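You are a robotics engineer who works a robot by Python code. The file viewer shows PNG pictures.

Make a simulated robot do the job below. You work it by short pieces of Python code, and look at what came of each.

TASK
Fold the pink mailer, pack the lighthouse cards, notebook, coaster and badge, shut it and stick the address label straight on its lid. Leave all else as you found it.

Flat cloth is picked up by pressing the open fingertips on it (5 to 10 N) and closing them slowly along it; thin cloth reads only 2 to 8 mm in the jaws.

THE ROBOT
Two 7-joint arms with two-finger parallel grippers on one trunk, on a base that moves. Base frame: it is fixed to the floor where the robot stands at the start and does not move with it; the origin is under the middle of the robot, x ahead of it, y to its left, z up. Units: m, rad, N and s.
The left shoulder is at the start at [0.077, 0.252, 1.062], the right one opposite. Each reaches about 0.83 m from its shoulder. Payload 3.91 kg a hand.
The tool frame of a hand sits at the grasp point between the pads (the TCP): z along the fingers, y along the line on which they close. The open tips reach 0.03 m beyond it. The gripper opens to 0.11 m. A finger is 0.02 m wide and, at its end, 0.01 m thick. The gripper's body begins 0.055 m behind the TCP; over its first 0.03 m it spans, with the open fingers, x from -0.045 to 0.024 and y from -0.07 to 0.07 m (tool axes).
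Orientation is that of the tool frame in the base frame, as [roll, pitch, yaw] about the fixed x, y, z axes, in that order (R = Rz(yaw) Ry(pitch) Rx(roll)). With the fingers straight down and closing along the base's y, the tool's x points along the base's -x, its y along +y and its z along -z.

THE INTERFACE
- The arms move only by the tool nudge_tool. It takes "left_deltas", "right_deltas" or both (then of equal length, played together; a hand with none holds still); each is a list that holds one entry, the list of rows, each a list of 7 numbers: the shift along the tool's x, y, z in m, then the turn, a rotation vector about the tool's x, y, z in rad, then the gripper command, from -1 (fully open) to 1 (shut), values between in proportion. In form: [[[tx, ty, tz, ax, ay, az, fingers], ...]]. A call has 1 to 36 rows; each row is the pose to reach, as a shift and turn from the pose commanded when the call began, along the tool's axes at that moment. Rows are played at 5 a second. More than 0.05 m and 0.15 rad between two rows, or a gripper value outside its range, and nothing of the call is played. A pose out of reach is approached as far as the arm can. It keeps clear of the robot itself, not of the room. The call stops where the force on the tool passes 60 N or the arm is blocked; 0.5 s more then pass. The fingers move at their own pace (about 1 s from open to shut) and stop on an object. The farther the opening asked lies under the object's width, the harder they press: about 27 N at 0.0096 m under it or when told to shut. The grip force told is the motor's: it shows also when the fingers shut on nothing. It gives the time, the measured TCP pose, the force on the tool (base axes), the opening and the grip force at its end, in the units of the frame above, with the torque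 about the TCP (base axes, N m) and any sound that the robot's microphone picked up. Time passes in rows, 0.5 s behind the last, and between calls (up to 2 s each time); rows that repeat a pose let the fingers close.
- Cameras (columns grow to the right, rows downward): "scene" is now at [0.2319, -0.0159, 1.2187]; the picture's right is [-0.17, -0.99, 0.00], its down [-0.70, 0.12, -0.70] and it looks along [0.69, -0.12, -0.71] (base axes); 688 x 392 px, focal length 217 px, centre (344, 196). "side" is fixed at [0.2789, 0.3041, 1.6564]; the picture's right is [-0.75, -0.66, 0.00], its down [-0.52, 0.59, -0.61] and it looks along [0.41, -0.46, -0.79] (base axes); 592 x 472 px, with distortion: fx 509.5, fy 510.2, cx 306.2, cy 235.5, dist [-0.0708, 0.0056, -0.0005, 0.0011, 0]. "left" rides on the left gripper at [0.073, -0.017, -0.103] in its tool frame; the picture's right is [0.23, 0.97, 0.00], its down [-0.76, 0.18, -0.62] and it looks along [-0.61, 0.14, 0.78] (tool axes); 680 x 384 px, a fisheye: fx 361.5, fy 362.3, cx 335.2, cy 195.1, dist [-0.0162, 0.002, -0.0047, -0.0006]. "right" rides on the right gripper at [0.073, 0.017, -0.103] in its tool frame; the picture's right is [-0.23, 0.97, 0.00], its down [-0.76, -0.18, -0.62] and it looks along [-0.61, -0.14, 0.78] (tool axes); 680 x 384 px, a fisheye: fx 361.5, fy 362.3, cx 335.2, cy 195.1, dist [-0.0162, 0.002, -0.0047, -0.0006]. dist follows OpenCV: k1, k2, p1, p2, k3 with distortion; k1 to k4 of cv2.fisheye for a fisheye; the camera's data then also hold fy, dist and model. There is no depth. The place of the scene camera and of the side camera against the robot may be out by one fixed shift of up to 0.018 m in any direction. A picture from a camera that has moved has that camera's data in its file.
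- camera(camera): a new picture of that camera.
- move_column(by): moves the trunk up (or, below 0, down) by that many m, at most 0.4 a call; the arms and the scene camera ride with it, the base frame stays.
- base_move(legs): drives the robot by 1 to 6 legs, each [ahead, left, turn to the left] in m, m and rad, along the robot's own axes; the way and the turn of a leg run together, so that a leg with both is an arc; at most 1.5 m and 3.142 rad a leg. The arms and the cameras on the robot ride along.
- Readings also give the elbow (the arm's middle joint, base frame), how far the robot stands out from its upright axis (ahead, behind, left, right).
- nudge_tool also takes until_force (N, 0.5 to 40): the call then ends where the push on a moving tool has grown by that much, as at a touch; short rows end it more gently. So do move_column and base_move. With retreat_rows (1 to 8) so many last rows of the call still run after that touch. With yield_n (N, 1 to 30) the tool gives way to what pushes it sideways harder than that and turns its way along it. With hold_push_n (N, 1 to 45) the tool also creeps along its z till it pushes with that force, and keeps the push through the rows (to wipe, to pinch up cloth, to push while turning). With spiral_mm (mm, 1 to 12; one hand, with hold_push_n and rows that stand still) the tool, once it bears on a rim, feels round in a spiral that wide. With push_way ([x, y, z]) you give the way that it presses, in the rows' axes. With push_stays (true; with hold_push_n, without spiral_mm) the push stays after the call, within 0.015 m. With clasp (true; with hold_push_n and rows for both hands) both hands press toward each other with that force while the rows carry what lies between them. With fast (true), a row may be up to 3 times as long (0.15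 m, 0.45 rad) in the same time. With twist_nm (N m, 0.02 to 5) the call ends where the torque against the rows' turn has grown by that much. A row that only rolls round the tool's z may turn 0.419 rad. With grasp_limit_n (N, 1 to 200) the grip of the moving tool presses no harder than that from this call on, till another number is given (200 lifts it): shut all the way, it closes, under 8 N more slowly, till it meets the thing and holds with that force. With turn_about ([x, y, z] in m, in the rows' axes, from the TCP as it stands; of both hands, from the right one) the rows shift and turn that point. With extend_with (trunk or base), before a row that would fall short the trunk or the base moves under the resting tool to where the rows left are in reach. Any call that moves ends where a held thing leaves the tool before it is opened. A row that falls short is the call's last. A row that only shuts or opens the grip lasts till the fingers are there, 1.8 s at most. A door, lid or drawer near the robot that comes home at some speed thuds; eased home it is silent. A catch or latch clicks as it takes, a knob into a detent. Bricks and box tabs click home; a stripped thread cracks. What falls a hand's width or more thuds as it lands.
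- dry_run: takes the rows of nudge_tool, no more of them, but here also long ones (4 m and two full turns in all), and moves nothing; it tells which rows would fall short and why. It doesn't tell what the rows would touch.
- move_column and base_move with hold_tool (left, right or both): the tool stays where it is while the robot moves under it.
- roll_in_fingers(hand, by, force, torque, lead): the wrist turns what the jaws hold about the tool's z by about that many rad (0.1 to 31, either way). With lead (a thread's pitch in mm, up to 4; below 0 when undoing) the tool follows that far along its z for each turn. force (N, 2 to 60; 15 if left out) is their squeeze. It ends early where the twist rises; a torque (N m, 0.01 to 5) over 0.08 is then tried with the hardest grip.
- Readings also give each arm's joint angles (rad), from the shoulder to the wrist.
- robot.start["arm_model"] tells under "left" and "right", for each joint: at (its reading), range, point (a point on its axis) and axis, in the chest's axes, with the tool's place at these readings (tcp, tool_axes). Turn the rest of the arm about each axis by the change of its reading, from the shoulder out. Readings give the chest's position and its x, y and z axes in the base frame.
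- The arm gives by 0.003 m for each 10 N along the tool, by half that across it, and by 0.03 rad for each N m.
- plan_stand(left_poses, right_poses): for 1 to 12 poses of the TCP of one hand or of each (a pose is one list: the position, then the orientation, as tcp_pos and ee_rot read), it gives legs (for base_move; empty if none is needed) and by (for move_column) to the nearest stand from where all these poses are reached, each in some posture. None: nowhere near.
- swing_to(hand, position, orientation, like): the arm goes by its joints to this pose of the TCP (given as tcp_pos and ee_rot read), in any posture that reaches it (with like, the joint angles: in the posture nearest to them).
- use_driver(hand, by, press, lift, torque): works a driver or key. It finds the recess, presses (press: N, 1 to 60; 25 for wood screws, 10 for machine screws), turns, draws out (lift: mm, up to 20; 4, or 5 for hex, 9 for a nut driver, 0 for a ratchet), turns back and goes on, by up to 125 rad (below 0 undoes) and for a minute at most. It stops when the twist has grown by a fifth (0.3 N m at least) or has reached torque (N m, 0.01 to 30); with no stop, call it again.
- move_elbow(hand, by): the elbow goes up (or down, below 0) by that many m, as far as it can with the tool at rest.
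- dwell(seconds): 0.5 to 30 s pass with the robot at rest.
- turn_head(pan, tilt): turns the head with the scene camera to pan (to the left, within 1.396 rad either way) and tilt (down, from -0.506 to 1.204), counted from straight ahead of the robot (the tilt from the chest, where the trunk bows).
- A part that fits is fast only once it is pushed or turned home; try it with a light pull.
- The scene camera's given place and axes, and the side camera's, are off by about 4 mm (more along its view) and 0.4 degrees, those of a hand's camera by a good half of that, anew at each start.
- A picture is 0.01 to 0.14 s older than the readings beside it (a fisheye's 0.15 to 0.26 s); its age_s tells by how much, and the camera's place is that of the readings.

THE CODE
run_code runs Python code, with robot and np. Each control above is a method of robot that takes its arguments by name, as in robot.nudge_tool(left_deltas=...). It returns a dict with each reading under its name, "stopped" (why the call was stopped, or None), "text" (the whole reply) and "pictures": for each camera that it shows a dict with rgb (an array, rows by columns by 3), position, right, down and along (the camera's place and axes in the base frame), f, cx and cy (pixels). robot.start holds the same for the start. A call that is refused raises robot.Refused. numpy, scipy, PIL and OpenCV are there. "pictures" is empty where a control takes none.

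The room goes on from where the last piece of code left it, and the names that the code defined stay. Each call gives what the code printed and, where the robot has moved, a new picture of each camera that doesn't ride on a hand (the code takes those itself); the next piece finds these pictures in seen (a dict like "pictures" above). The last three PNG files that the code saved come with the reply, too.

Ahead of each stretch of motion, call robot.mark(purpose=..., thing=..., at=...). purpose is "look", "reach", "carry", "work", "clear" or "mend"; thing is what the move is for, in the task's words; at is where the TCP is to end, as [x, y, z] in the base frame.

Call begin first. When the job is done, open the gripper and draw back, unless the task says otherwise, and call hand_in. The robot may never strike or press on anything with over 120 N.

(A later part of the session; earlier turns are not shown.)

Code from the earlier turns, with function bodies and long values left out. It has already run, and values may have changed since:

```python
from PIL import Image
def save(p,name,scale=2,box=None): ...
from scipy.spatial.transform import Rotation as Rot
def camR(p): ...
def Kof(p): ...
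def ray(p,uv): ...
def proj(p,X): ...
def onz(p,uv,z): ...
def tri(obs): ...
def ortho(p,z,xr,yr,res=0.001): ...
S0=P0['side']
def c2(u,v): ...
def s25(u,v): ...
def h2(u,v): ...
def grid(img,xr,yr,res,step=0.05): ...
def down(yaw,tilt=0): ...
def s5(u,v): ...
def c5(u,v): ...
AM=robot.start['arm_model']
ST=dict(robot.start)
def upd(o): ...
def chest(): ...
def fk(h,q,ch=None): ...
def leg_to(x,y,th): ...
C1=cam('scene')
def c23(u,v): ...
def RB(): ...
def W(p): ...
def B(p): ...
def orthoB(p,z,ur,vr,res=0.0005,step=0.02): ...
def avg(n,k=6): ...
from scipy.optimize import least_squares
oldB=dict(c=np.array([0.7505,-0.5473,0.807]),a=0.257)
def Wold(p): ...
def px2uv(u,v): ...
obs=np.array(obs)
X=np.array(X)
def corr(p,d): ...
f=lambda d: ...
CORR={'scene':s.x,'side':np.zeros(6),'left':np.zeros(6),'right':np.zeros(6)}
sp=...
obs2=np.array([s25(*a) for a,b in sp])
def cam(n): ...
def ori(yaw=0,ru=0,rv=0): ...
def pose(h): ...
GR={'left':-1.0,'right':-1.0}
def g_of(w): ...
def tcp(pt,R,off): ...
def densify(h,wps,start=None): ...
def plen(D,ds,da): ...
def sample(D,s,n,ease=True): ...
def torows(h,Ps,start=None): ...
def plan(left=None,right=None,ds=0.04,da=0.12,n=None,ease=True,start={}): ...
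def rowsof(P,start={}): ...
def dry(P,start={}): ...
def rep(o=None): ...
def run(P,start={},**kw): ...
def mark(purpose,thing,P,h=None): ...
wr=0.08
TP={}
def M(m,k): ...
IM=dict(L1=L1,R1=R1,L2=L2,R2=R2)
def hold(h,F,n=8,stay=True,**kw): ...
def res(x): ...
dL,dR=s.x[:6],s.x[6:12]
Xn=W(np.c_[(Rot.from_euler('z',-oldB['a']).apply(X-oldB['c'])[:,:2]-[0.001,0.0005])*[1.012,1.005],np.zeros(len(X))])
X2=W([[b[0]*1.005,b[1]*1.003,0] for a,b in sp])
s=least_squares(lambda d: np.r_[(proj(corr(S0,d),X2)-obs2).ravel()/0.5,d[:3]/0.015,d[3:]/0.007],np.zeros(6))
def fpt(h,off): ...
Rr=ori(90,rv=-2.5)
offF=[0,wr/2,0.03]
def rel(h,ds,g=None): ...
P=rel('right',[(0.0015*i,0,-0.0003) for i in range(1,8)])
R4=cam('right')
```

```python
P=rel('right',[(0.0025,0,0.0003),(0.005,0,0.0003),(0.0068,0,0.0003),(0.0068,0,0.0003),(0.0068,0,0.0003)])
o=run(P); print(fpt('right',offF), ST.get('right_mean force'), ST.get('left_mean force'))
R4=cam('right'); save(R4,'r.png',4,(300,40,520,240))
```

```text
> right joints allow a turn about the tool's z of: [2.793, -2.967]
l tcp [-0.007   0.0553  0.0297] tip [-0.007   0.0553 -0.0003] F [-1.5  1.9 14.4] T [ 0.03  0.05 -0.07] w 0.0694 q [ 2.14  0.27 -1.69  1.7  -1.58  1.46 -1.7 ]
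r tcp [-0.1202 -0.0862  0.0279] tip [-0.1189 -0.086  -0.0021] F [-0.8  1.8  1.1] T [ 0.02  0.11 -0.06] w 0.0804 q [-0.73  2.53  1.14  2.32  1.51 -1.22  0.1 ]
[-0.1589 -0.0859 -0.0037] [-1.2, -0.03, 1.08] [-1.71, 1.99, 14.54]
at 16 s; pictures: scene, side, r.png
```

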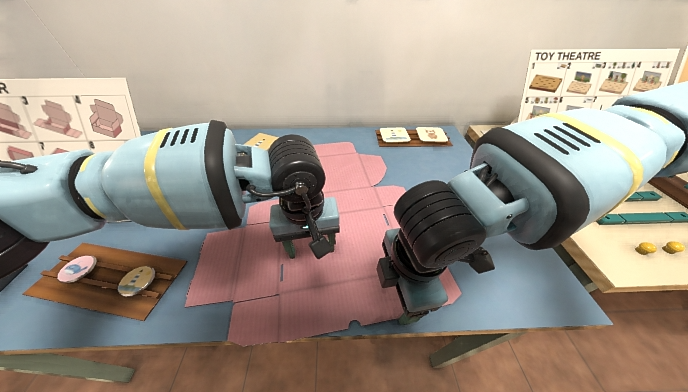

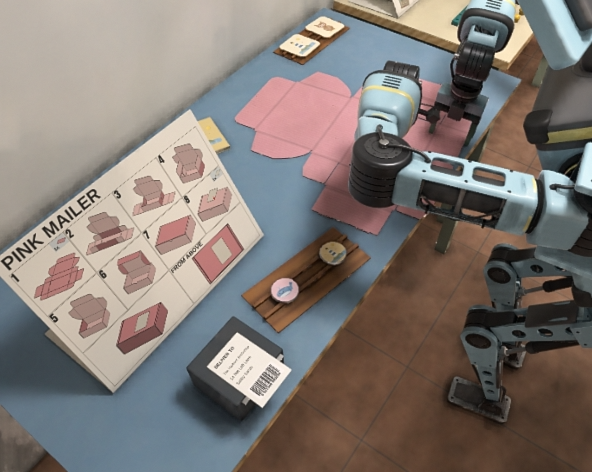

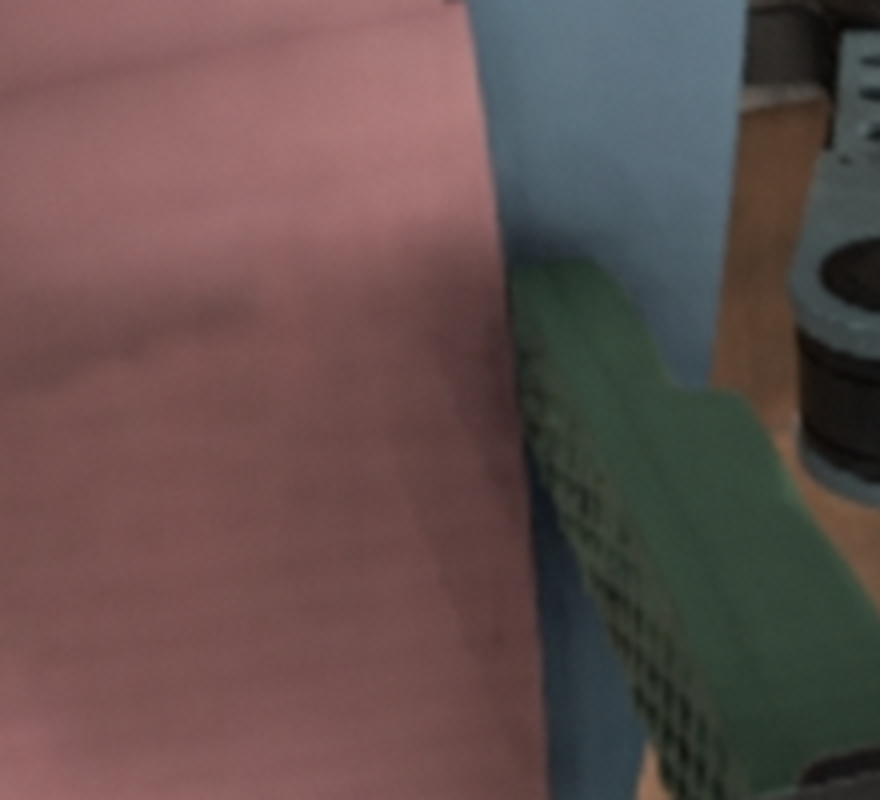

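```python
Lw=0.077
def way(h,d): return list(map(float,pose(h)[1].inv().apply(RB().apply(np.array(d,float)))))
ths=np.radians([0,0,1.5,4,8,13,18,24,30])
P=rel('right',[(0.001+Lw*(1-np.cos(t)),0,Lw*np.sin(t)) for t in ths])
mark('work','pink mailer',P)
o=run(P,hold_push_n=4,push_way=way('right',[1,0,0])); print(fpt('right',offF), ST.get('right_mean force'), ST.get('left_mean force'))
R4=cam('right'); save(R4,'r.png',2)
```

```text
> right joints allow a turn about the tool's z of: [2.967, -2.967]
l tcp [-0.0066  0.055   0.0297] tip [-0.0066  0.055  -0.0003] F [-1.4  2.8 15. ] T [0.08 0.08 0.01] w 0.0693 q [ 2.14  0.27 -1.69  1.7  -1.58  1.46 -1.7 ]
r tcp [-0.1028 -0.0876  0.0682] tip [-0.1014 -0.0874  0.0382] F [-0.3  0.5  0.5] T [-0.01 -0.02  0.02] w 0.0805 q [-0.64  2.52  1.19  2.28  1.65 -1.25  0.01]
[-0.1413 -0.0874  0.0364] [-1.2, -0.03, 1.08] [-1.71, 1.99, 14.54]
at 18 s; pictures: scene, side, r.png
```

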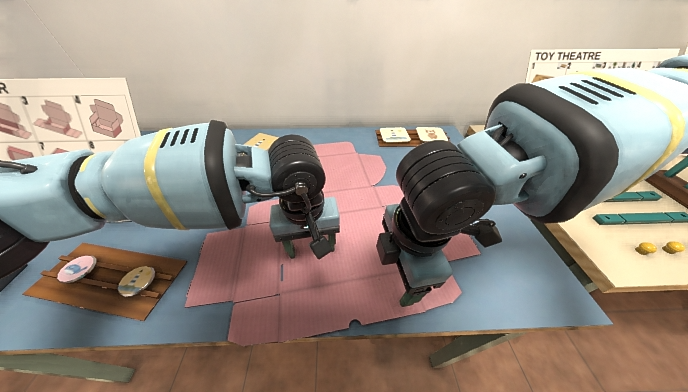

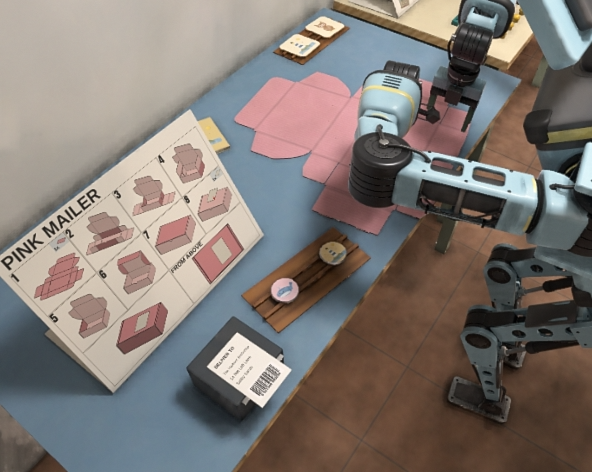

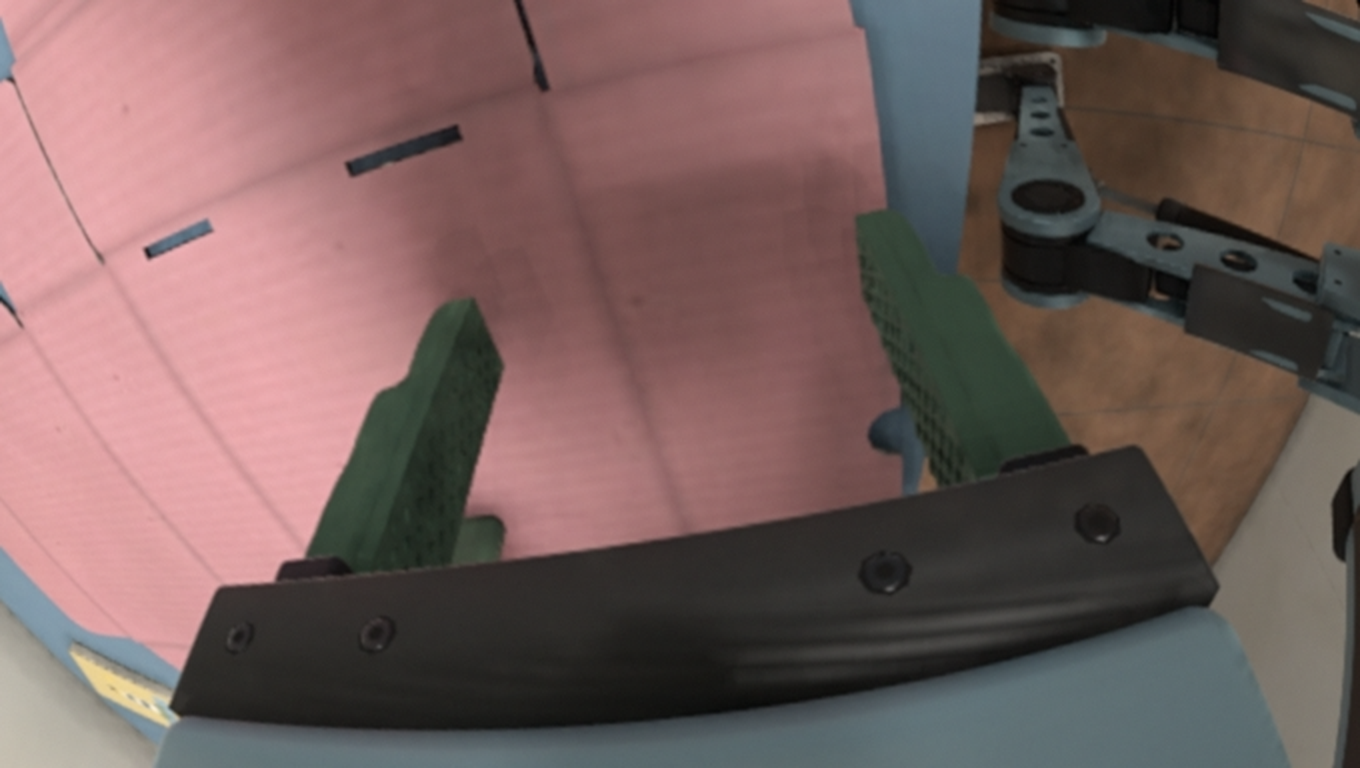

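```python
R4=cam('right'); L4=cam('left'); C4=cam('scene')
orthoB(R4,0,(-0.2,0.0),(-0.2,0.1),0.00025,0.01).save('a.png')
save(L4,'l.png',8,(190,80,270,170))
save(C4,'c.png',6,(200,250,480,360))
```

```text
at 18 s; pictures: a.png, l.png, c.png
```

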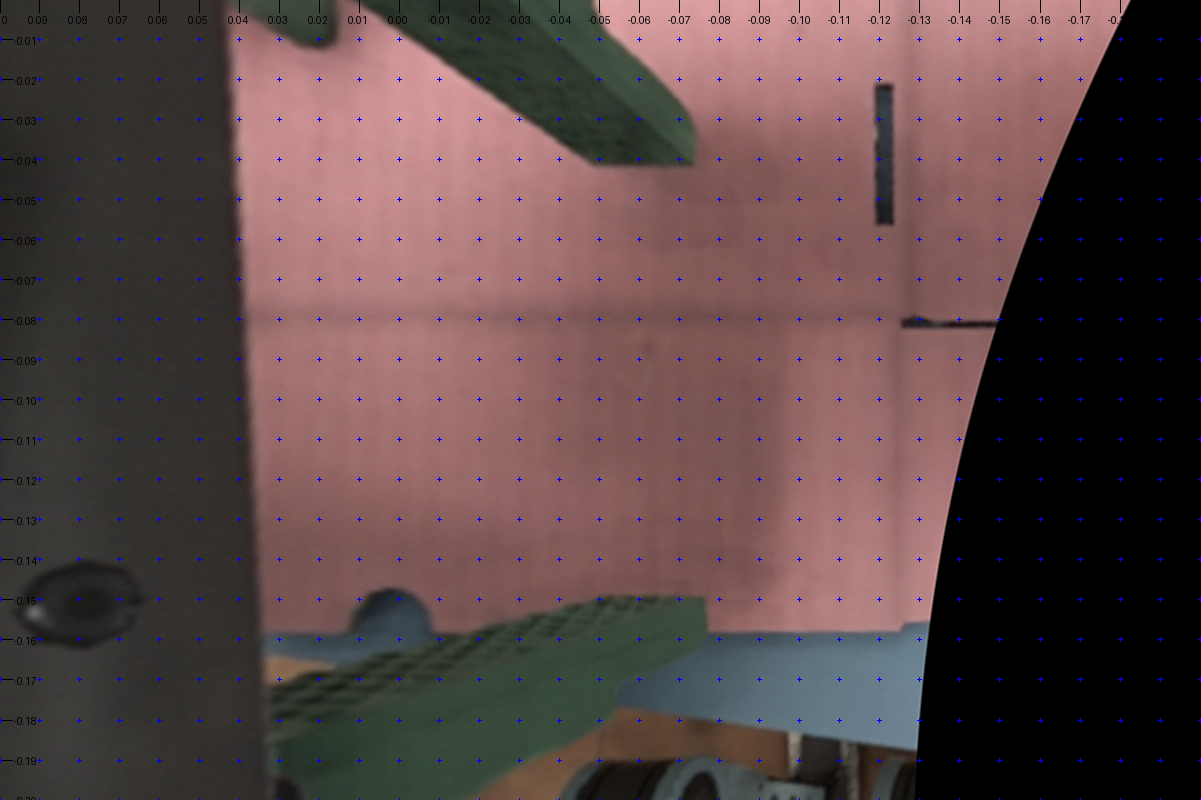

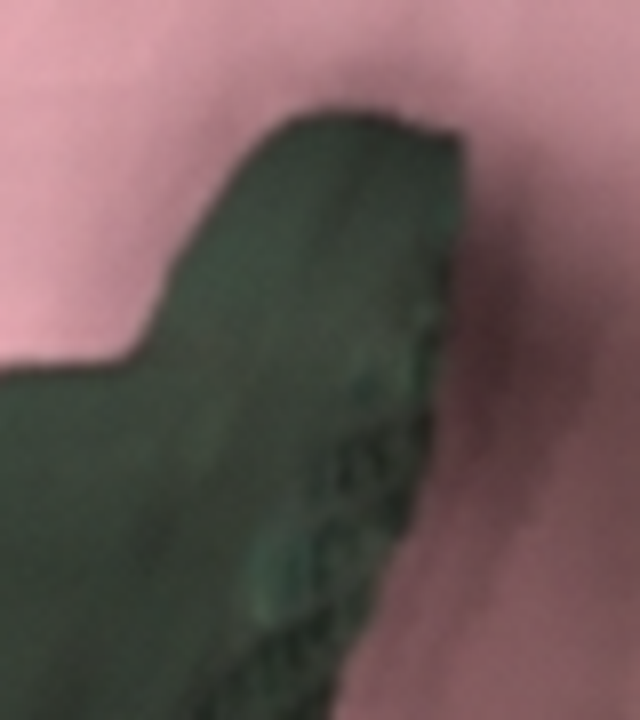

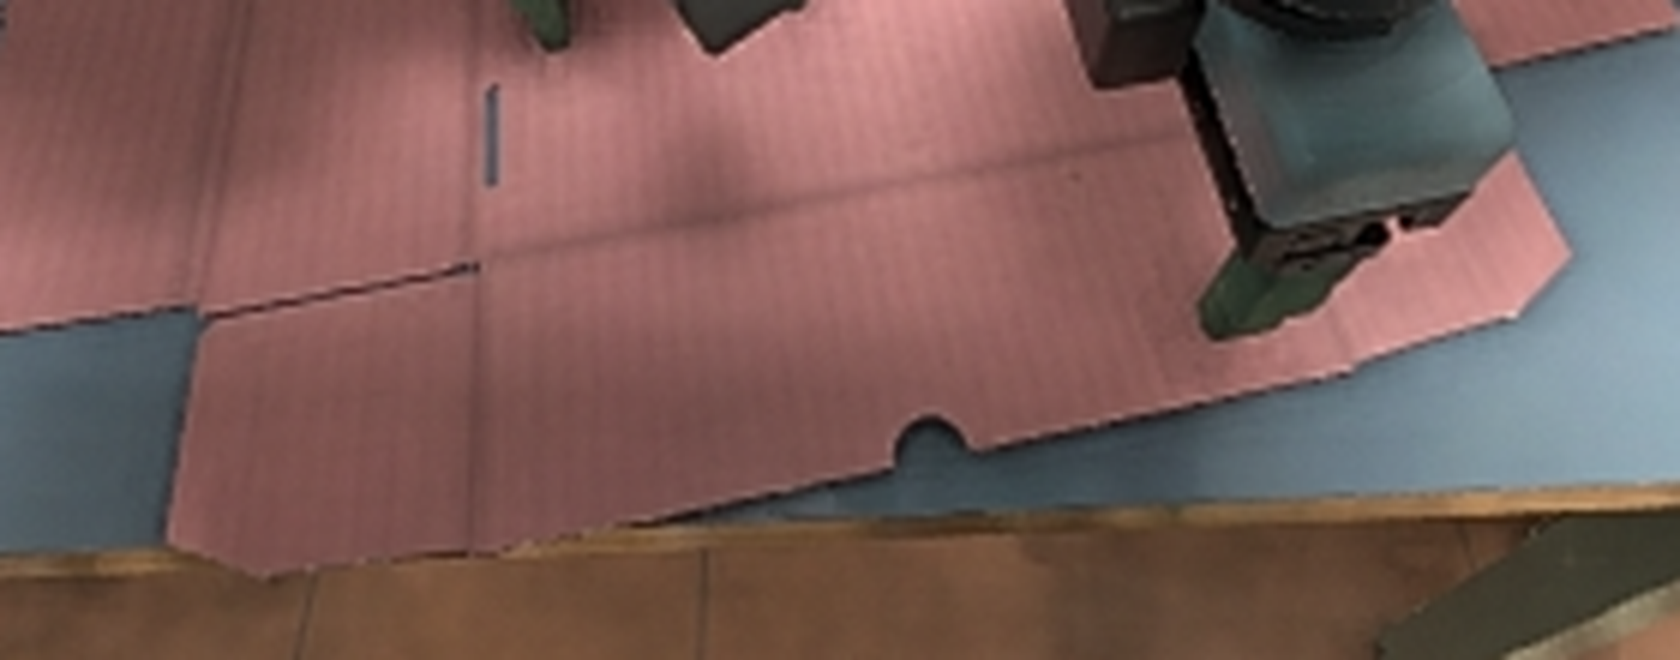

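```python
wr=0.10; offF=[0,wr/2,0.03]; Rr=ori(90,rv=-1.5)
P=plan(right=[(tcp(W([-0.163,-0.088,0.015]),Rr,offF),Rr,g_of(wr)),(tcp(W([-0.163,-0.088,0.004]),Rr,offF),Rr)],n=4)
P['right']+=P['right'][-1:]
mark('mend','pink mailer',P)
o=run(P); print(fpt('right',offF))
P=rel('right',[(0,0,-0.002*i) for i in range(1,6)])
o=run(P,until_force=2.5); print(fpt('right',offF))
R4=cam('right'); save(R4,'r.png',4,(320,40,540,240))
```

```text
> right joints allow a turn about the tool's z of: [2.967, -2.967]
l tcp [-0.0066  0.055   0.0297] tip [-0.0066  0.055  -0.0003] F [-0.8  1.7 14.4] T [0.12 0.09 0.06] w 0.0693 q [ 2.14  0.27 -1.69  1.7  -1.58  1.46 -1.7 ]
r tcp [-0.1138 -0.0879  0.0344] tip [-0.1131 -0.0878  0.0044] F [-0.7 -0.2  0. ] T [-0.03 -0.04  0.01] w 0.1001 q [-0.7   2.54  1.13  2.29  1.57 -1.21  0.05]
[-0.1631 -0.0878  0.0032]
STOPPED: stopped in row 5 (right hand): the force on the tool changed by as much as was asked; the commanded pose now lies on the row's line, as far along as the tool got
  > right joints allow a turn about the tool's z of: [2.967, -2.967]
  > stopped in row 5 (right hand): the force on the tool changed by as much as was asked; the commanded pose now lies on the row's line, as far along as the tool got
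l tcp [-0.0066  0.055   0.0297] tip [-0.0065  0.055  -0.0003] F [-0.5  2.5 15. ] T [0.13 0.06 0.08] w 0.0693 q [ 2.13  0.27 -1.69  1.7  -1.59  1.45 -1.7 ]
r tcp [-0.1136 -0.0868  0.0278] tip [-0.1129 -0.0868 -0.0022] F [1.3 0.5 0. ] T [-0.03 -0.    0.01] w 0.1001 q [-0.74  2.54  1.14  2.28  1.53 -1.22  0.06]
[-0.1629 -0.0867 -0.0034]
at 22 s; pictures: scene, side, r.png
```

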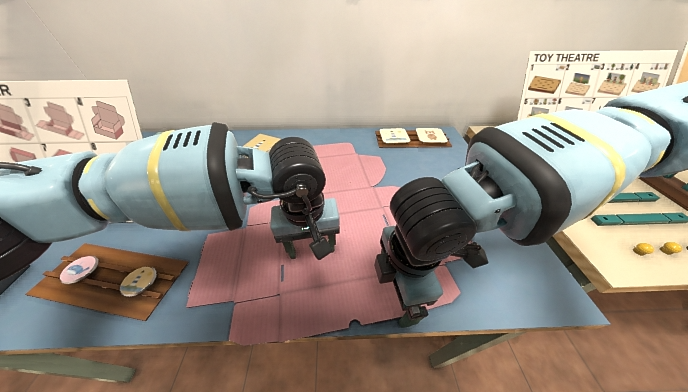

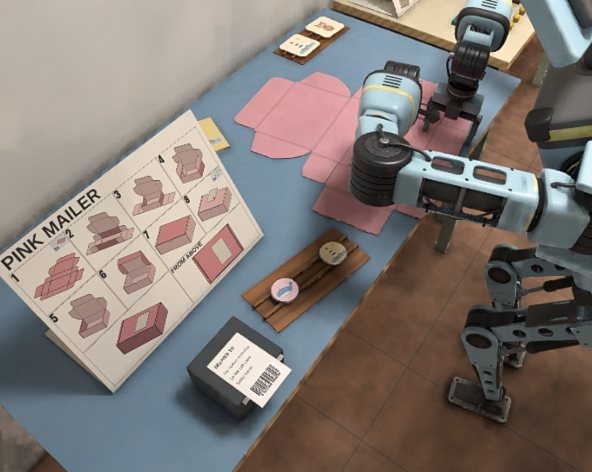

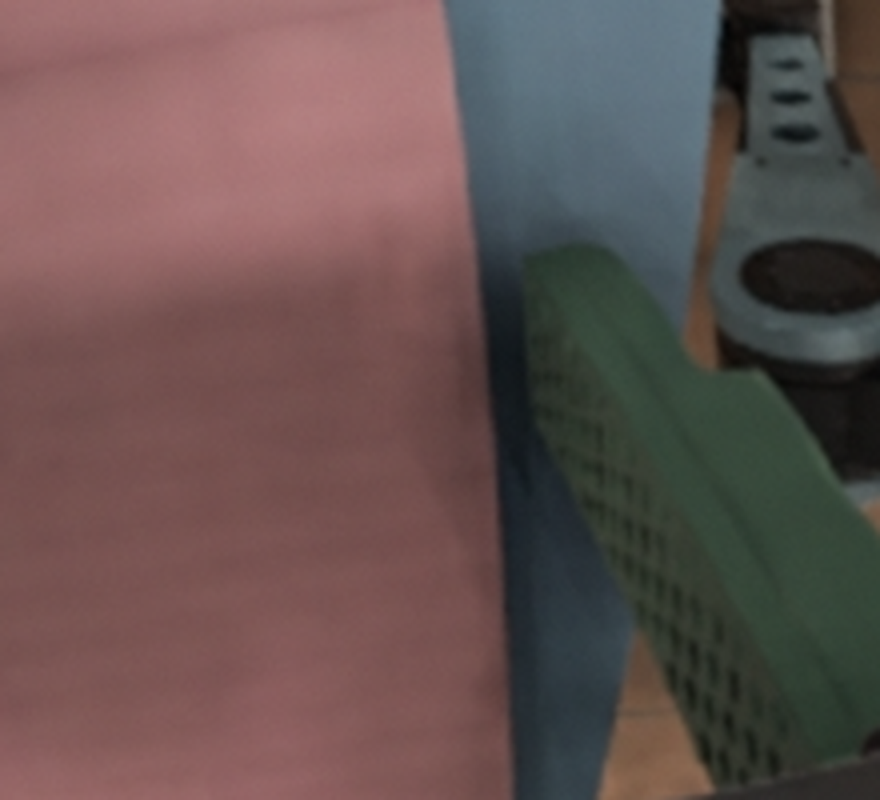

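```python
P=rel('right',[(0.002,0,0),(0.004,0,0),(0.005,0,0)]+[(0.005,0,0)]*4)
mark('work','pink mailer',P)
o=run(P,hold_push_n=6,push_way=way('right',[1,0,0])); print(fpt('right',offF), ST.get('right_mean force'), ST.get('left_mean force'))
R4=cam('right'); save(R4,'r.png',4,(320,40,540,240))
```

```text
> right joints allow a turn about the tool's z of: [2.967, -2.967]
l tcp [-0.0068  0.0566  0.0285] tip [-0.0066  0.0566 -0.0015] F [ 2.   1.2 14.8] T [0.11 0.05 0.05] w 0.0696 q [ 2.13  0.27 -1.69  1.7  -1.59  1.45 -1.7 ]
r tcp [-0.106  -0.0877  0.0284] tip [-0.1055 -0.0877 -0.0016] F [-5.8 -0.8  2. ] T [-0.07  0.02  0.06] w 0.1008 q [-0.74  2.54  1.13  2.26  1.55 -1.22  0.03]
[-0.1554 -0.0879 -0.0025] [-4.46, -2.92, 0.88] [0.43, 2.09, 14.44]
at 23 s; pictures: scene, side, r.png
```

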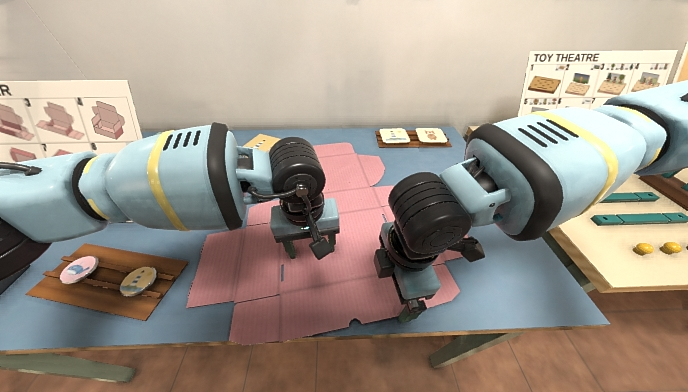

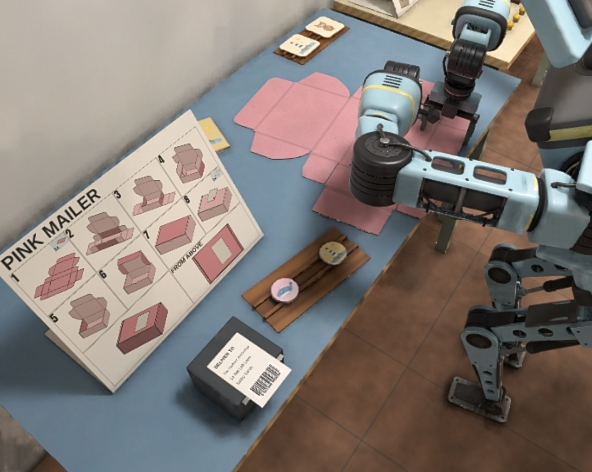

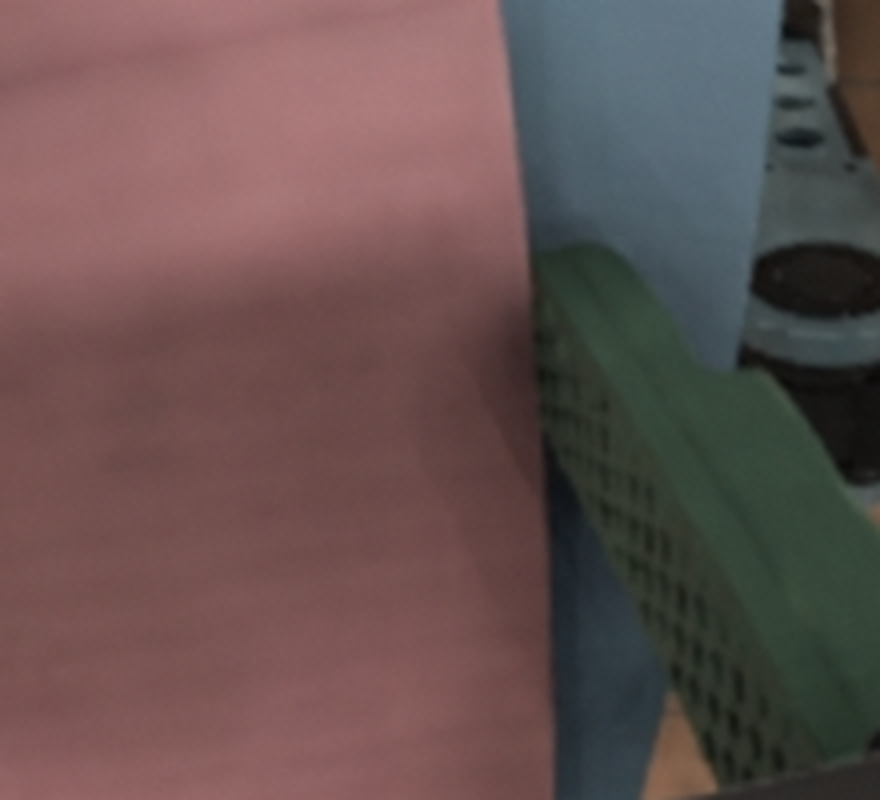

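```python
ths=np.radians([1,3,6,10,14,18,22])
P=rel('right',[(Lw*(1-np.cos(t)),0,Lw*np.sin(t)) for t in ths])
mark('work','pink mailer',P)
o=run(P,hold_push_n=5,push_way=way('right',[1,0,0])); print(fpt('right',offF), ST.get('right_mean force'), ST.get('left_mean force'))
R4=cam('right'); save(R4,'r.png',2)
```

```text
> right joints allow a turn about the tool's z of: [2.967, -2.967]
l tcp [-0.0066  0.0565  0.0285] tip [-0.0064  0.0565 -0.0015] F [-0.1  2.4 13.8] T [0.08 0.07 0.06] w 0.0696 q [ 2.13  0.27 -1.69  1.7  -1.59  1.45 -1.7 ]
r tcp [-0.0973 -0.0857  0.0572] tip [-0.0967 -0.0856  0.0272] F [ 0.  -0.3 -0.1] T [0.04 0.03 0.01] w 0.1 q [-0.68  2.53  1.17  2.24  1.63 -1.24 -0.02]
[-0.1467 -0.0855  0.0261] [-4.46, -2.92, 0.88] [0.43, 2.09, 14.44]
at 25 s; pictures: scene, side, r.png
```

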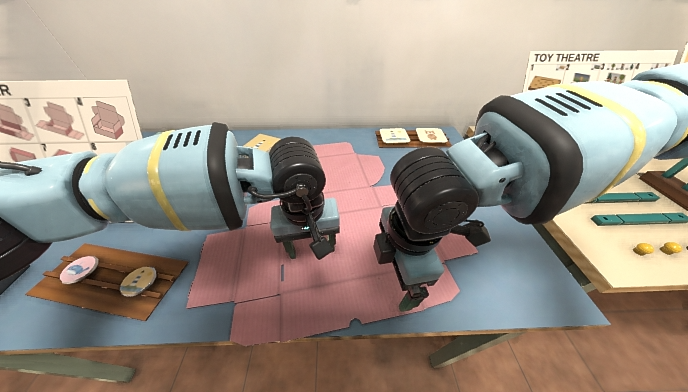

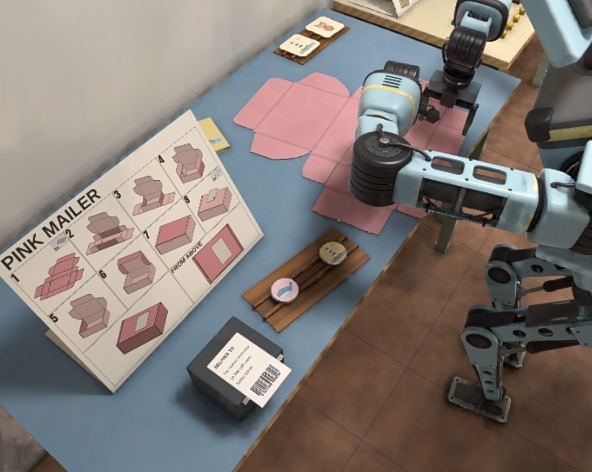

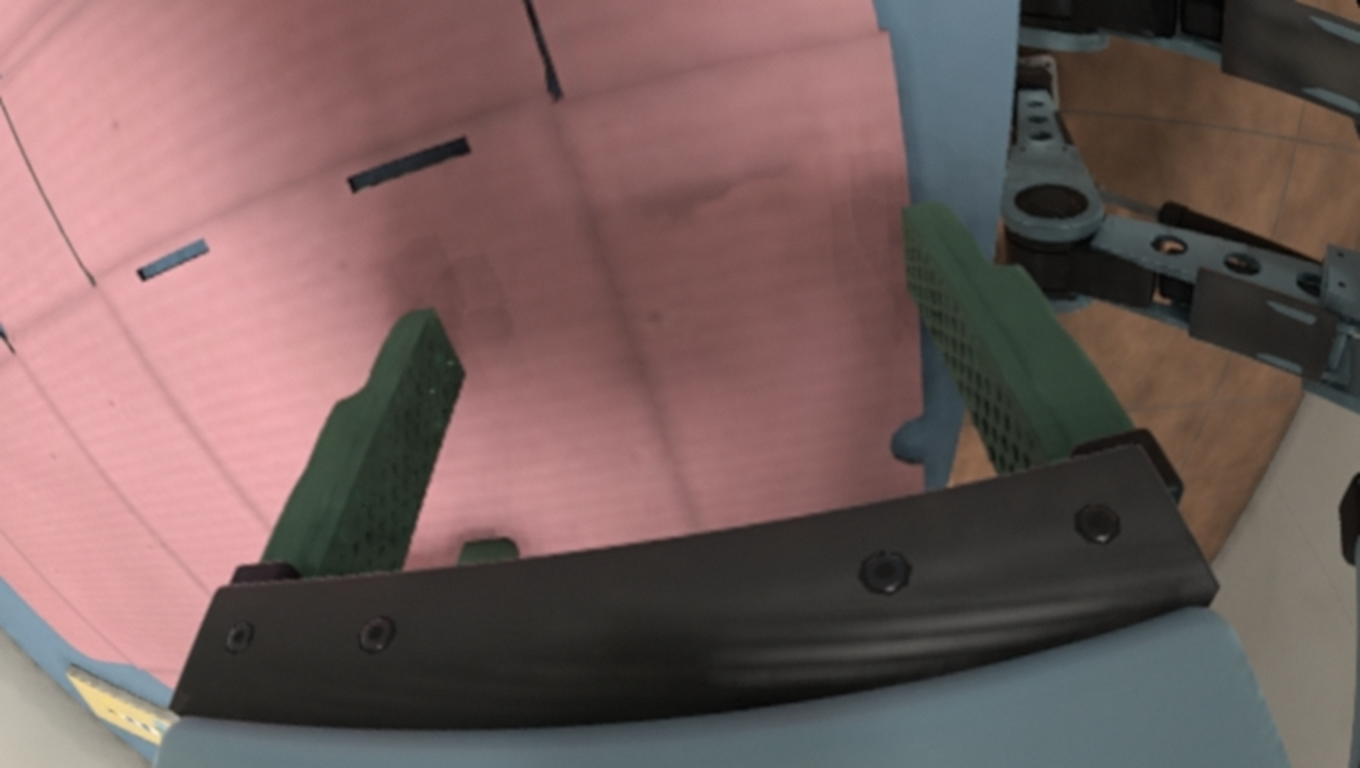

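```python
S4=cam('side'); C4=cam('scene')
def crop(p,box,sc): 
    im=Image.fromarray(p['rgb']).crop(box); return np.array(im.resize((im.width*sc,im.height*sc),Image.BICUBIC))
Image.fromarray(np.vstack([crop(S0,(370,180,450,230),12),crop(S4,(370,180,450,230),12)])).save('a.png')
Image.fromarray(np.vstack([crop(C1,(180,280,400,355),7),crop(C4,(180,280,400,355),7)])).save('b.png')
```

```text
at 25 s; pictures: a.png, b.png
```

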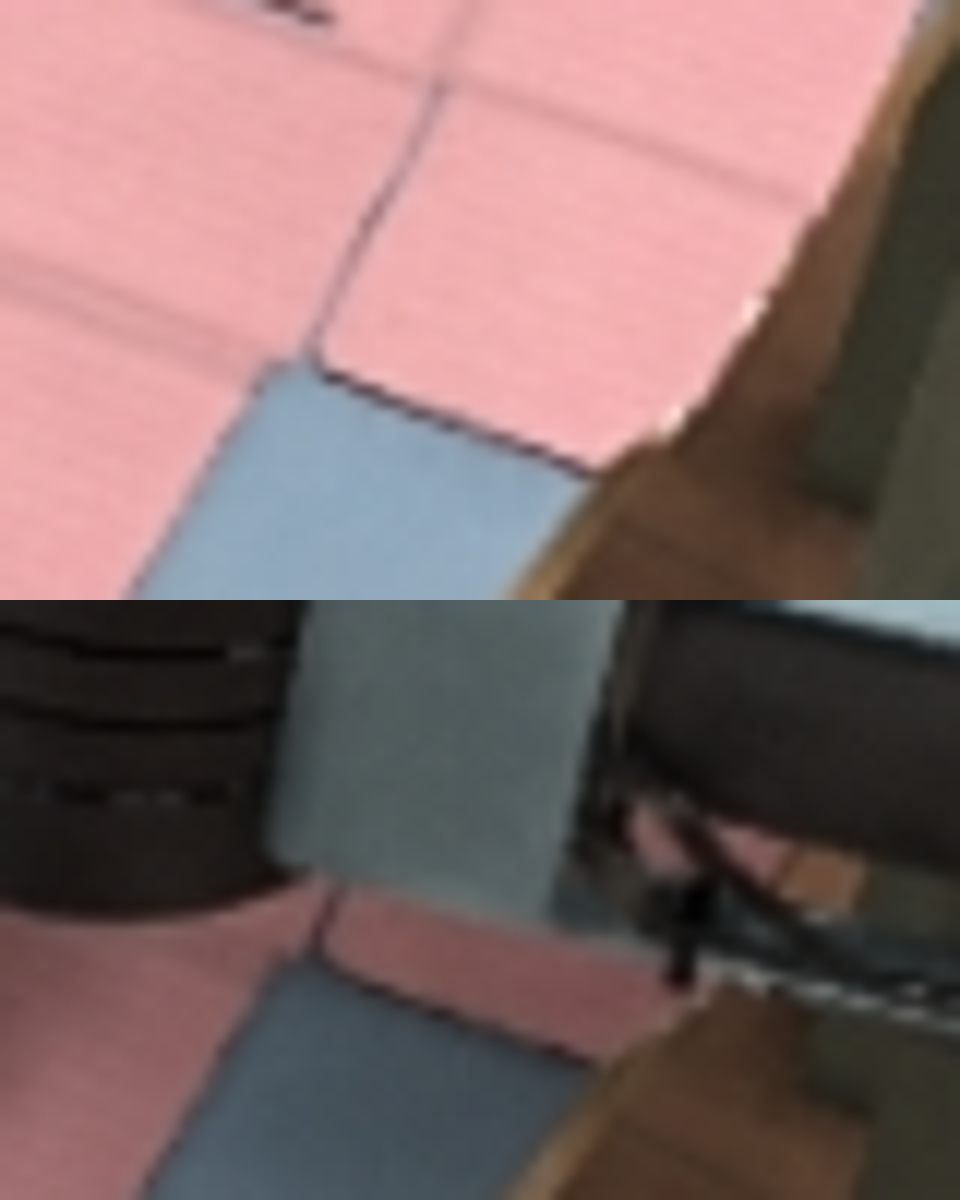

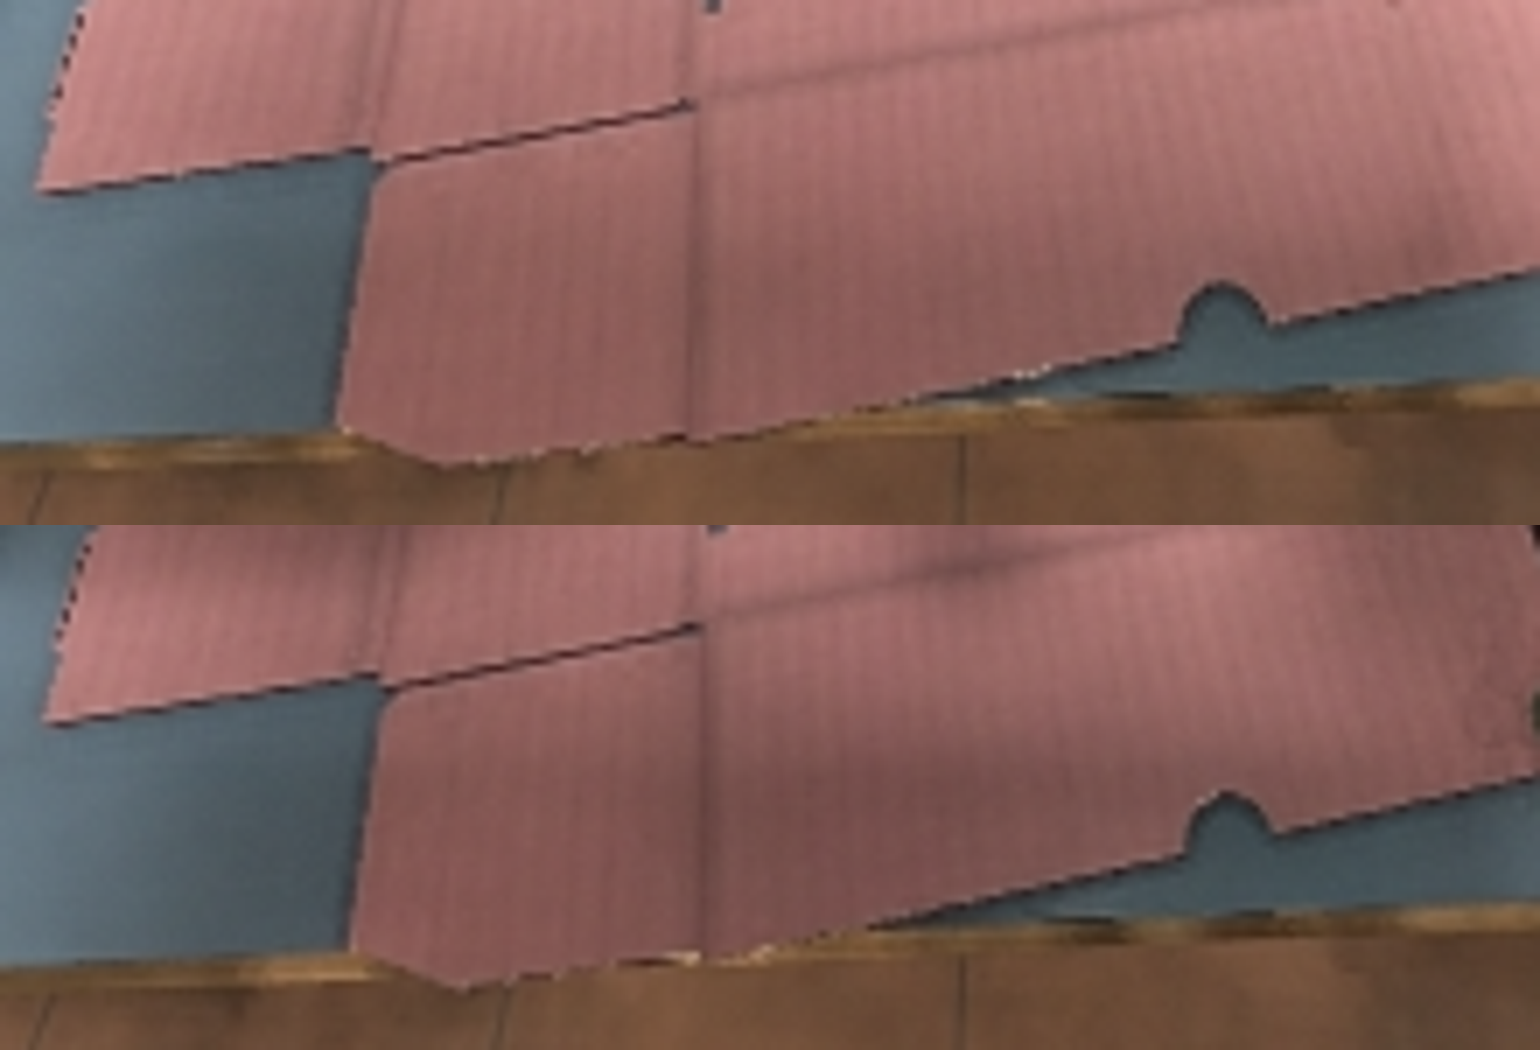

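```python
wr=0.09; offF=[0,wr/2,0.03]; Rr=ori(90,rv=-18)
P=plan(right=[(tcp(W([-0.205,-0.082,0.02]),Rr,offF),Rr,g_of(wr)),(tcp(W([-0.2,-0.082,-0.018]),Rr,offF),Rr)])
dry(P)
print(B(onz(cam('scene'),[(200,347),(300,341.5),(400,336),(500,330.5)],0.801)))
orthoB(cam('scene'),0,(-0.22,0.12),(-0.32,0.36),0.0005,0.02).save('a.png')
```

```text
right hand would fall short: row 3, 4 (row 3: joint 2, 4 at its end (1 is at the shoulder); short by 0.025 m and 0.087 rad; the last pose is in reach with the trunk moved by 0.1 m; with extend_with the robot looks for a place from which the rows are in reach)
[[-0.1427  0.2444 -0.0023]
 [-0.1639  0.0896 -0.0023]
 [-0.1857 -0.0698 -0.0023]
 [-0.2082 -0.234  -0.0023]]
at 25 s; pictures: scene, side, a.png
```

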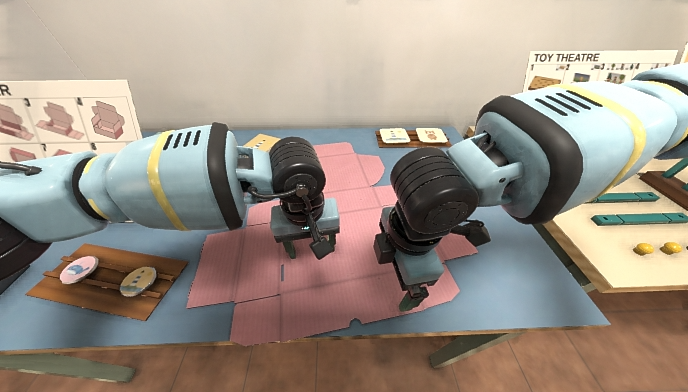

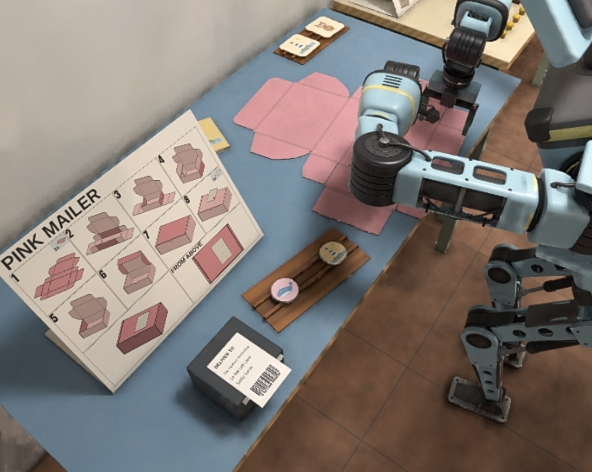

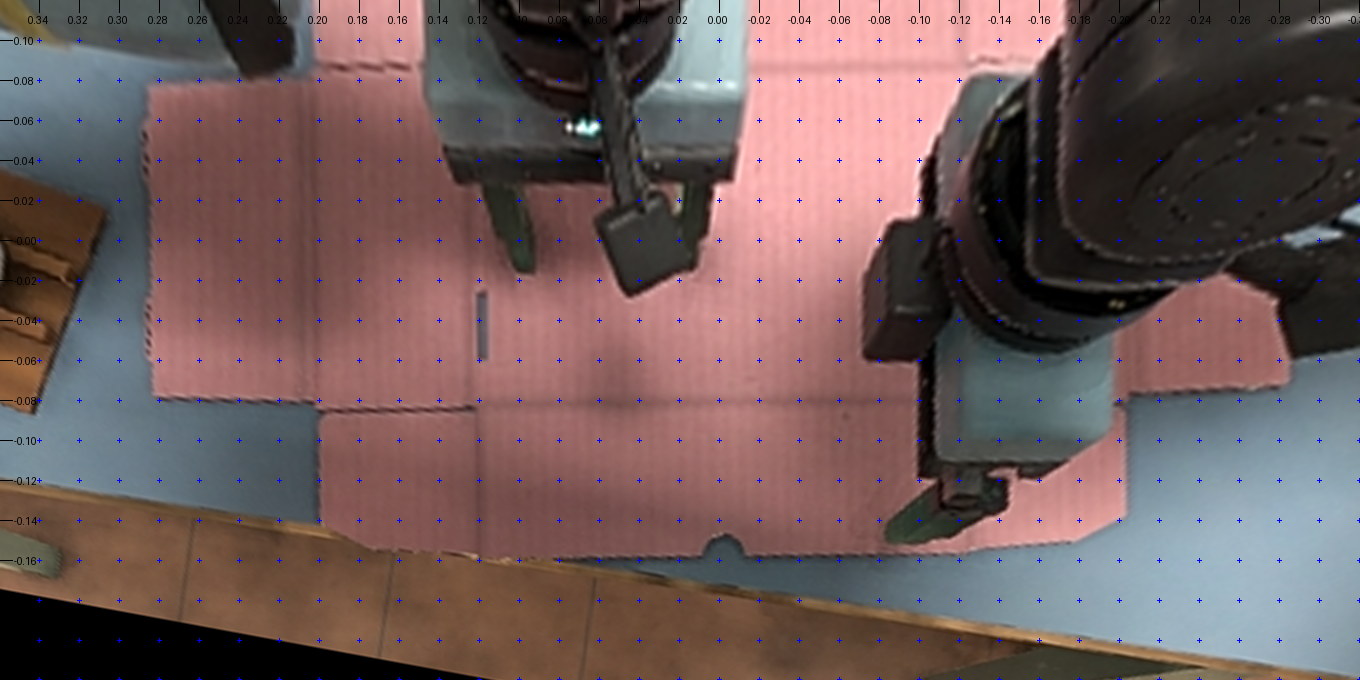

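```python
robot.mark(purpose='reach',thing='pink mailer',at=list(map(float,pose('right')[0])))
o=upd(robot.move_column(by=0.1,hold_tool='both')); rep(o); print(ST['chest position'],ST['chest axes'],ST['trunk travel left (down, up)'], 'left_still pressing with' in o)
P=plan(right=[(tcp(W([-0.21,-0.082,0.02]),Rr,offF),Rr,g_of(wr)),(tcp(W([-0.205,-0.082,-0.018]),Rr,offF),Rr)])
dry(P)
```

```text
l tcp [-0.0065  0.0565  0.0285] tip [-0.0063  0.0565 -0.0015] F [-0.2  1.2 16.4] T [0.06 0.08 0.07] w 0.0696 q [ 1.86  0.22 -1.83  1.52 -1.69  1.28 -1.78]
r tcp [-0.098 -0.087  0.056] tip [-0.0973 -0.087   0.026 ] F [ 0.5 -0.6 -0.5] T [ 0.04  0.03 -0.05] w 0.1 q [-1.1   2.56  1.13  2.1   1.37 -1.19 -0.03]
[0.3048, -0.6096, 1.1719] [[0.8876, 0.2164, -0.4067], [-0.2369, 0.9715, 0.0], [0.3951, 0.0963, 0.9136]] [-0.427, 0.087] True
right hand would fall short: row 3, 4 (row 3: joint 1, 2 at its end (1 is at the shoulder); short by 0.02 m and 0.07 rad; another posture of the arm reaches the last pose; with extend_with the robot looks for a place from which the rows are in reach)
at 27 s; pictures: scene, side
```

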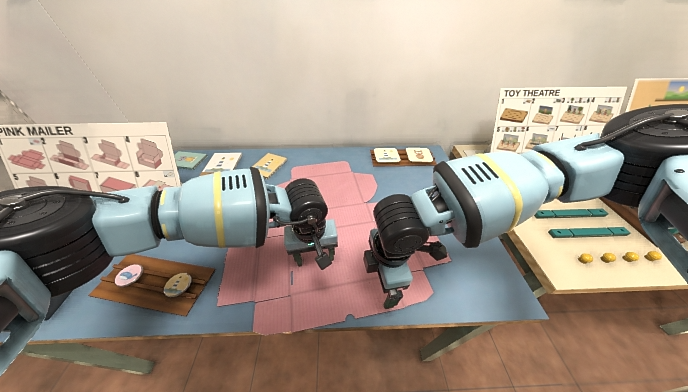

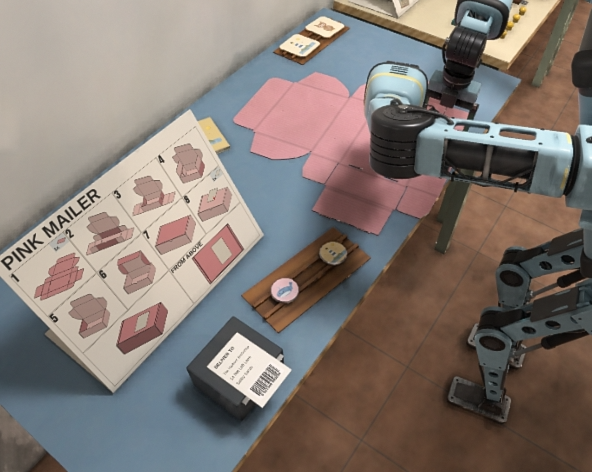

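```python
def lims(h): return np.array(AM[h]['range'])
def ik(h,p,R,q0,ch=None,wq=0.02):
    lo,hi=lims(h).T; Rm=R.as_matrix()
    def f(q):
        pp,RR,_=fk(h,q,ch); return np.r_[(pp-p)*10,Rot.from_matrix(Rm.T@RR).as_rotvec()*2,(q-q0)*wq]
    s=least_squares(f,np.clip(q0,lo+0.03,hi-0.03),bounds=(lo+0.02,hi-0.02),max_nfev=60)
    return s.x,np.linalg.norm(s.fun[:3])/10,np.linalg.norm(s.fun[3:6])/2
def sols(h,p,R,n=25,ch=None):
    rng=np.random.default_rng(0); lo,hi=lims(h).T; out=[]
    for i in range(n):
        q,e,a=ik(h,p,R,rng.uniform(lo,hi),ch,0.002)
        if e<0.002 and a<0.01: out.append(q)
    return out
pt=tcp(W([-0.21,-0.082,0.04]),Rr,offF)
qn=np.array(ST['right_joint angles'])
for q in sorted(sols('right',pt,Rr,30),key=lambda q:q[0]):
    path=np.array([fk('right',qn+(q-qn)*t)[0] for t in np.linspace(0,1,11)])
    print(q.round(2),'elbow',B(fk('right',q)[2][3]).round(2),'dev',np.linalg.norm(path-pt,axis=1).max().round(2),'minz',B(path)[:,2].min().round(3))
```

```text
at 27 s; pictures: none, as the robot has not moved
```

```python
print(fk('right',qn)[0],pose('right')[0],pt)
print(ik('right',pt,Rr,np.array([1.5,0.5,-1.8,2.0,-1.5,1.2,0]),None,0.002))
print(ik('right',pt,Rr,qn,None,0.002))
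```

```text
[ 0.6785 -0.6511  0.8587] [ 0.6775 -0.6512  0.8593] [ 0.6003 -0.666   0.8857]
(array([ 1.0713,  0.5849, -1.1263,  2.4933, -2.5006,  1.9871,  2.982 ]), np.float64(0.010273124738155993), np.float64(0.03540948122135416))
(array([-1.1319,  2.5456,  1.1385,  2.4933,  0.9683, -1.3973,  0.4098]), np.float64(0.008918565446544544), np.float64(0.039924515467639435))
at 27 s; pictures: none, as the robot has not moved
```

```python
wr=0.11; offF=[0,wr/2,0.03]; Rr=ori(90,rv=-11)
pt=tcp(W([-0.208,-0.082,0.03]),Rr,offF)
for q in sorted(sols('right',pt,Rr,30),key=lambda q:q[0]):
    path=np.array([fk('right',qn+(q-qn)*t)[0] for t in np.linspace(0,1,11)])
    print(q.round(2),'elbow',B(fk('right',q)[2][3]).round(2),'dev',np.linalg.norm(path-pt,axis=1).max().round(2),'minz',B(path)[:,2].min().round(3))
P=plan(right=[(tcp(W([-0.208,-0.082,0.02]),Rr,offF),Rr,g_of(wr)),(tcp(W([-0.203,-0.082,-0.014]),Rr,offF),Rr)])
dry(P)
```

```text
[-1.13  2.55  1.14  2.41 -2.07  1.33 -2.82] elbow [-0.15 -0.37  0.35] dev 0.21 minz 0.055
[-1.13  2.55  1.14  2.41  1.07 -1.33  0.32] elbow [-0.15 -0.37  0.35] dev 0.06 minz 0.055
[-1.13  2.55  1.14  2.41 -2.07  1.33 -2.82] elbow [-0.15 -0.37  0.35] dev 0.21 minz 0.055
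[ 1.1   0.57 -1.1   2.41 -2.37  1.99  2.98] elbow [-0.24 -0.37  0.14] dev 0.26 minz 0.045
[ 1.1   0.57 -1.1   2.41 -2.37  1.99  2.98] elbow [-0.24 -0.37  0.14] dev 0.26 minz 0.045
[ 1.1   0.57 -1.1   2.41 -2.37  1.99  2.98] elbow [-0.24 -0.37  0.14] dev 0.26 minz 0.045
[ 1.1   0.57 -1.1   2.41 -2.37  1.99  2.98] elbow [-0.24 -0.37  0.14] dev 0.26 minz 0.045
[ 1.11  0.57 -1.11  2.4   0.78 -1.99 -0.15] elbow [-0.24 -0.37  0.14] dev 0.37 minz 0.015
[ 1.11  0.57 -1.11  2.4   0.78 -1.99 -0.15] elbow [-0.24 -0.37  0.14] dev 0.37 minz 0.015
[ 1.29  0.63 -1.29  2.4   0.87 -1.86 -0.02] elbow [-0.21 -0.38  0.18] dev 0.37 minz 0.02
[ 1.64  0.66 -1.64  2.41 -2.15  1.62 -2.98] elbow [-0.17 -0.39  0.26] dev 0.29 minz 0.055
[ 1.64  0.66 -1.64  2.41 -2.15  1.62 -2.98] elbow [-0.17 -0.39  0.26] dev 0.29 minz 0.055
right hand would fall short: row 3 (row 3: joint 1, 2 at its end (1 is at the shoulder); short by 0.031 m and 0.0 rad; another posture of the arm reaches the last pose; with extend_with the robot looks for a place from which the rows are in reach)
at 27 s; pictures: scene, side
```

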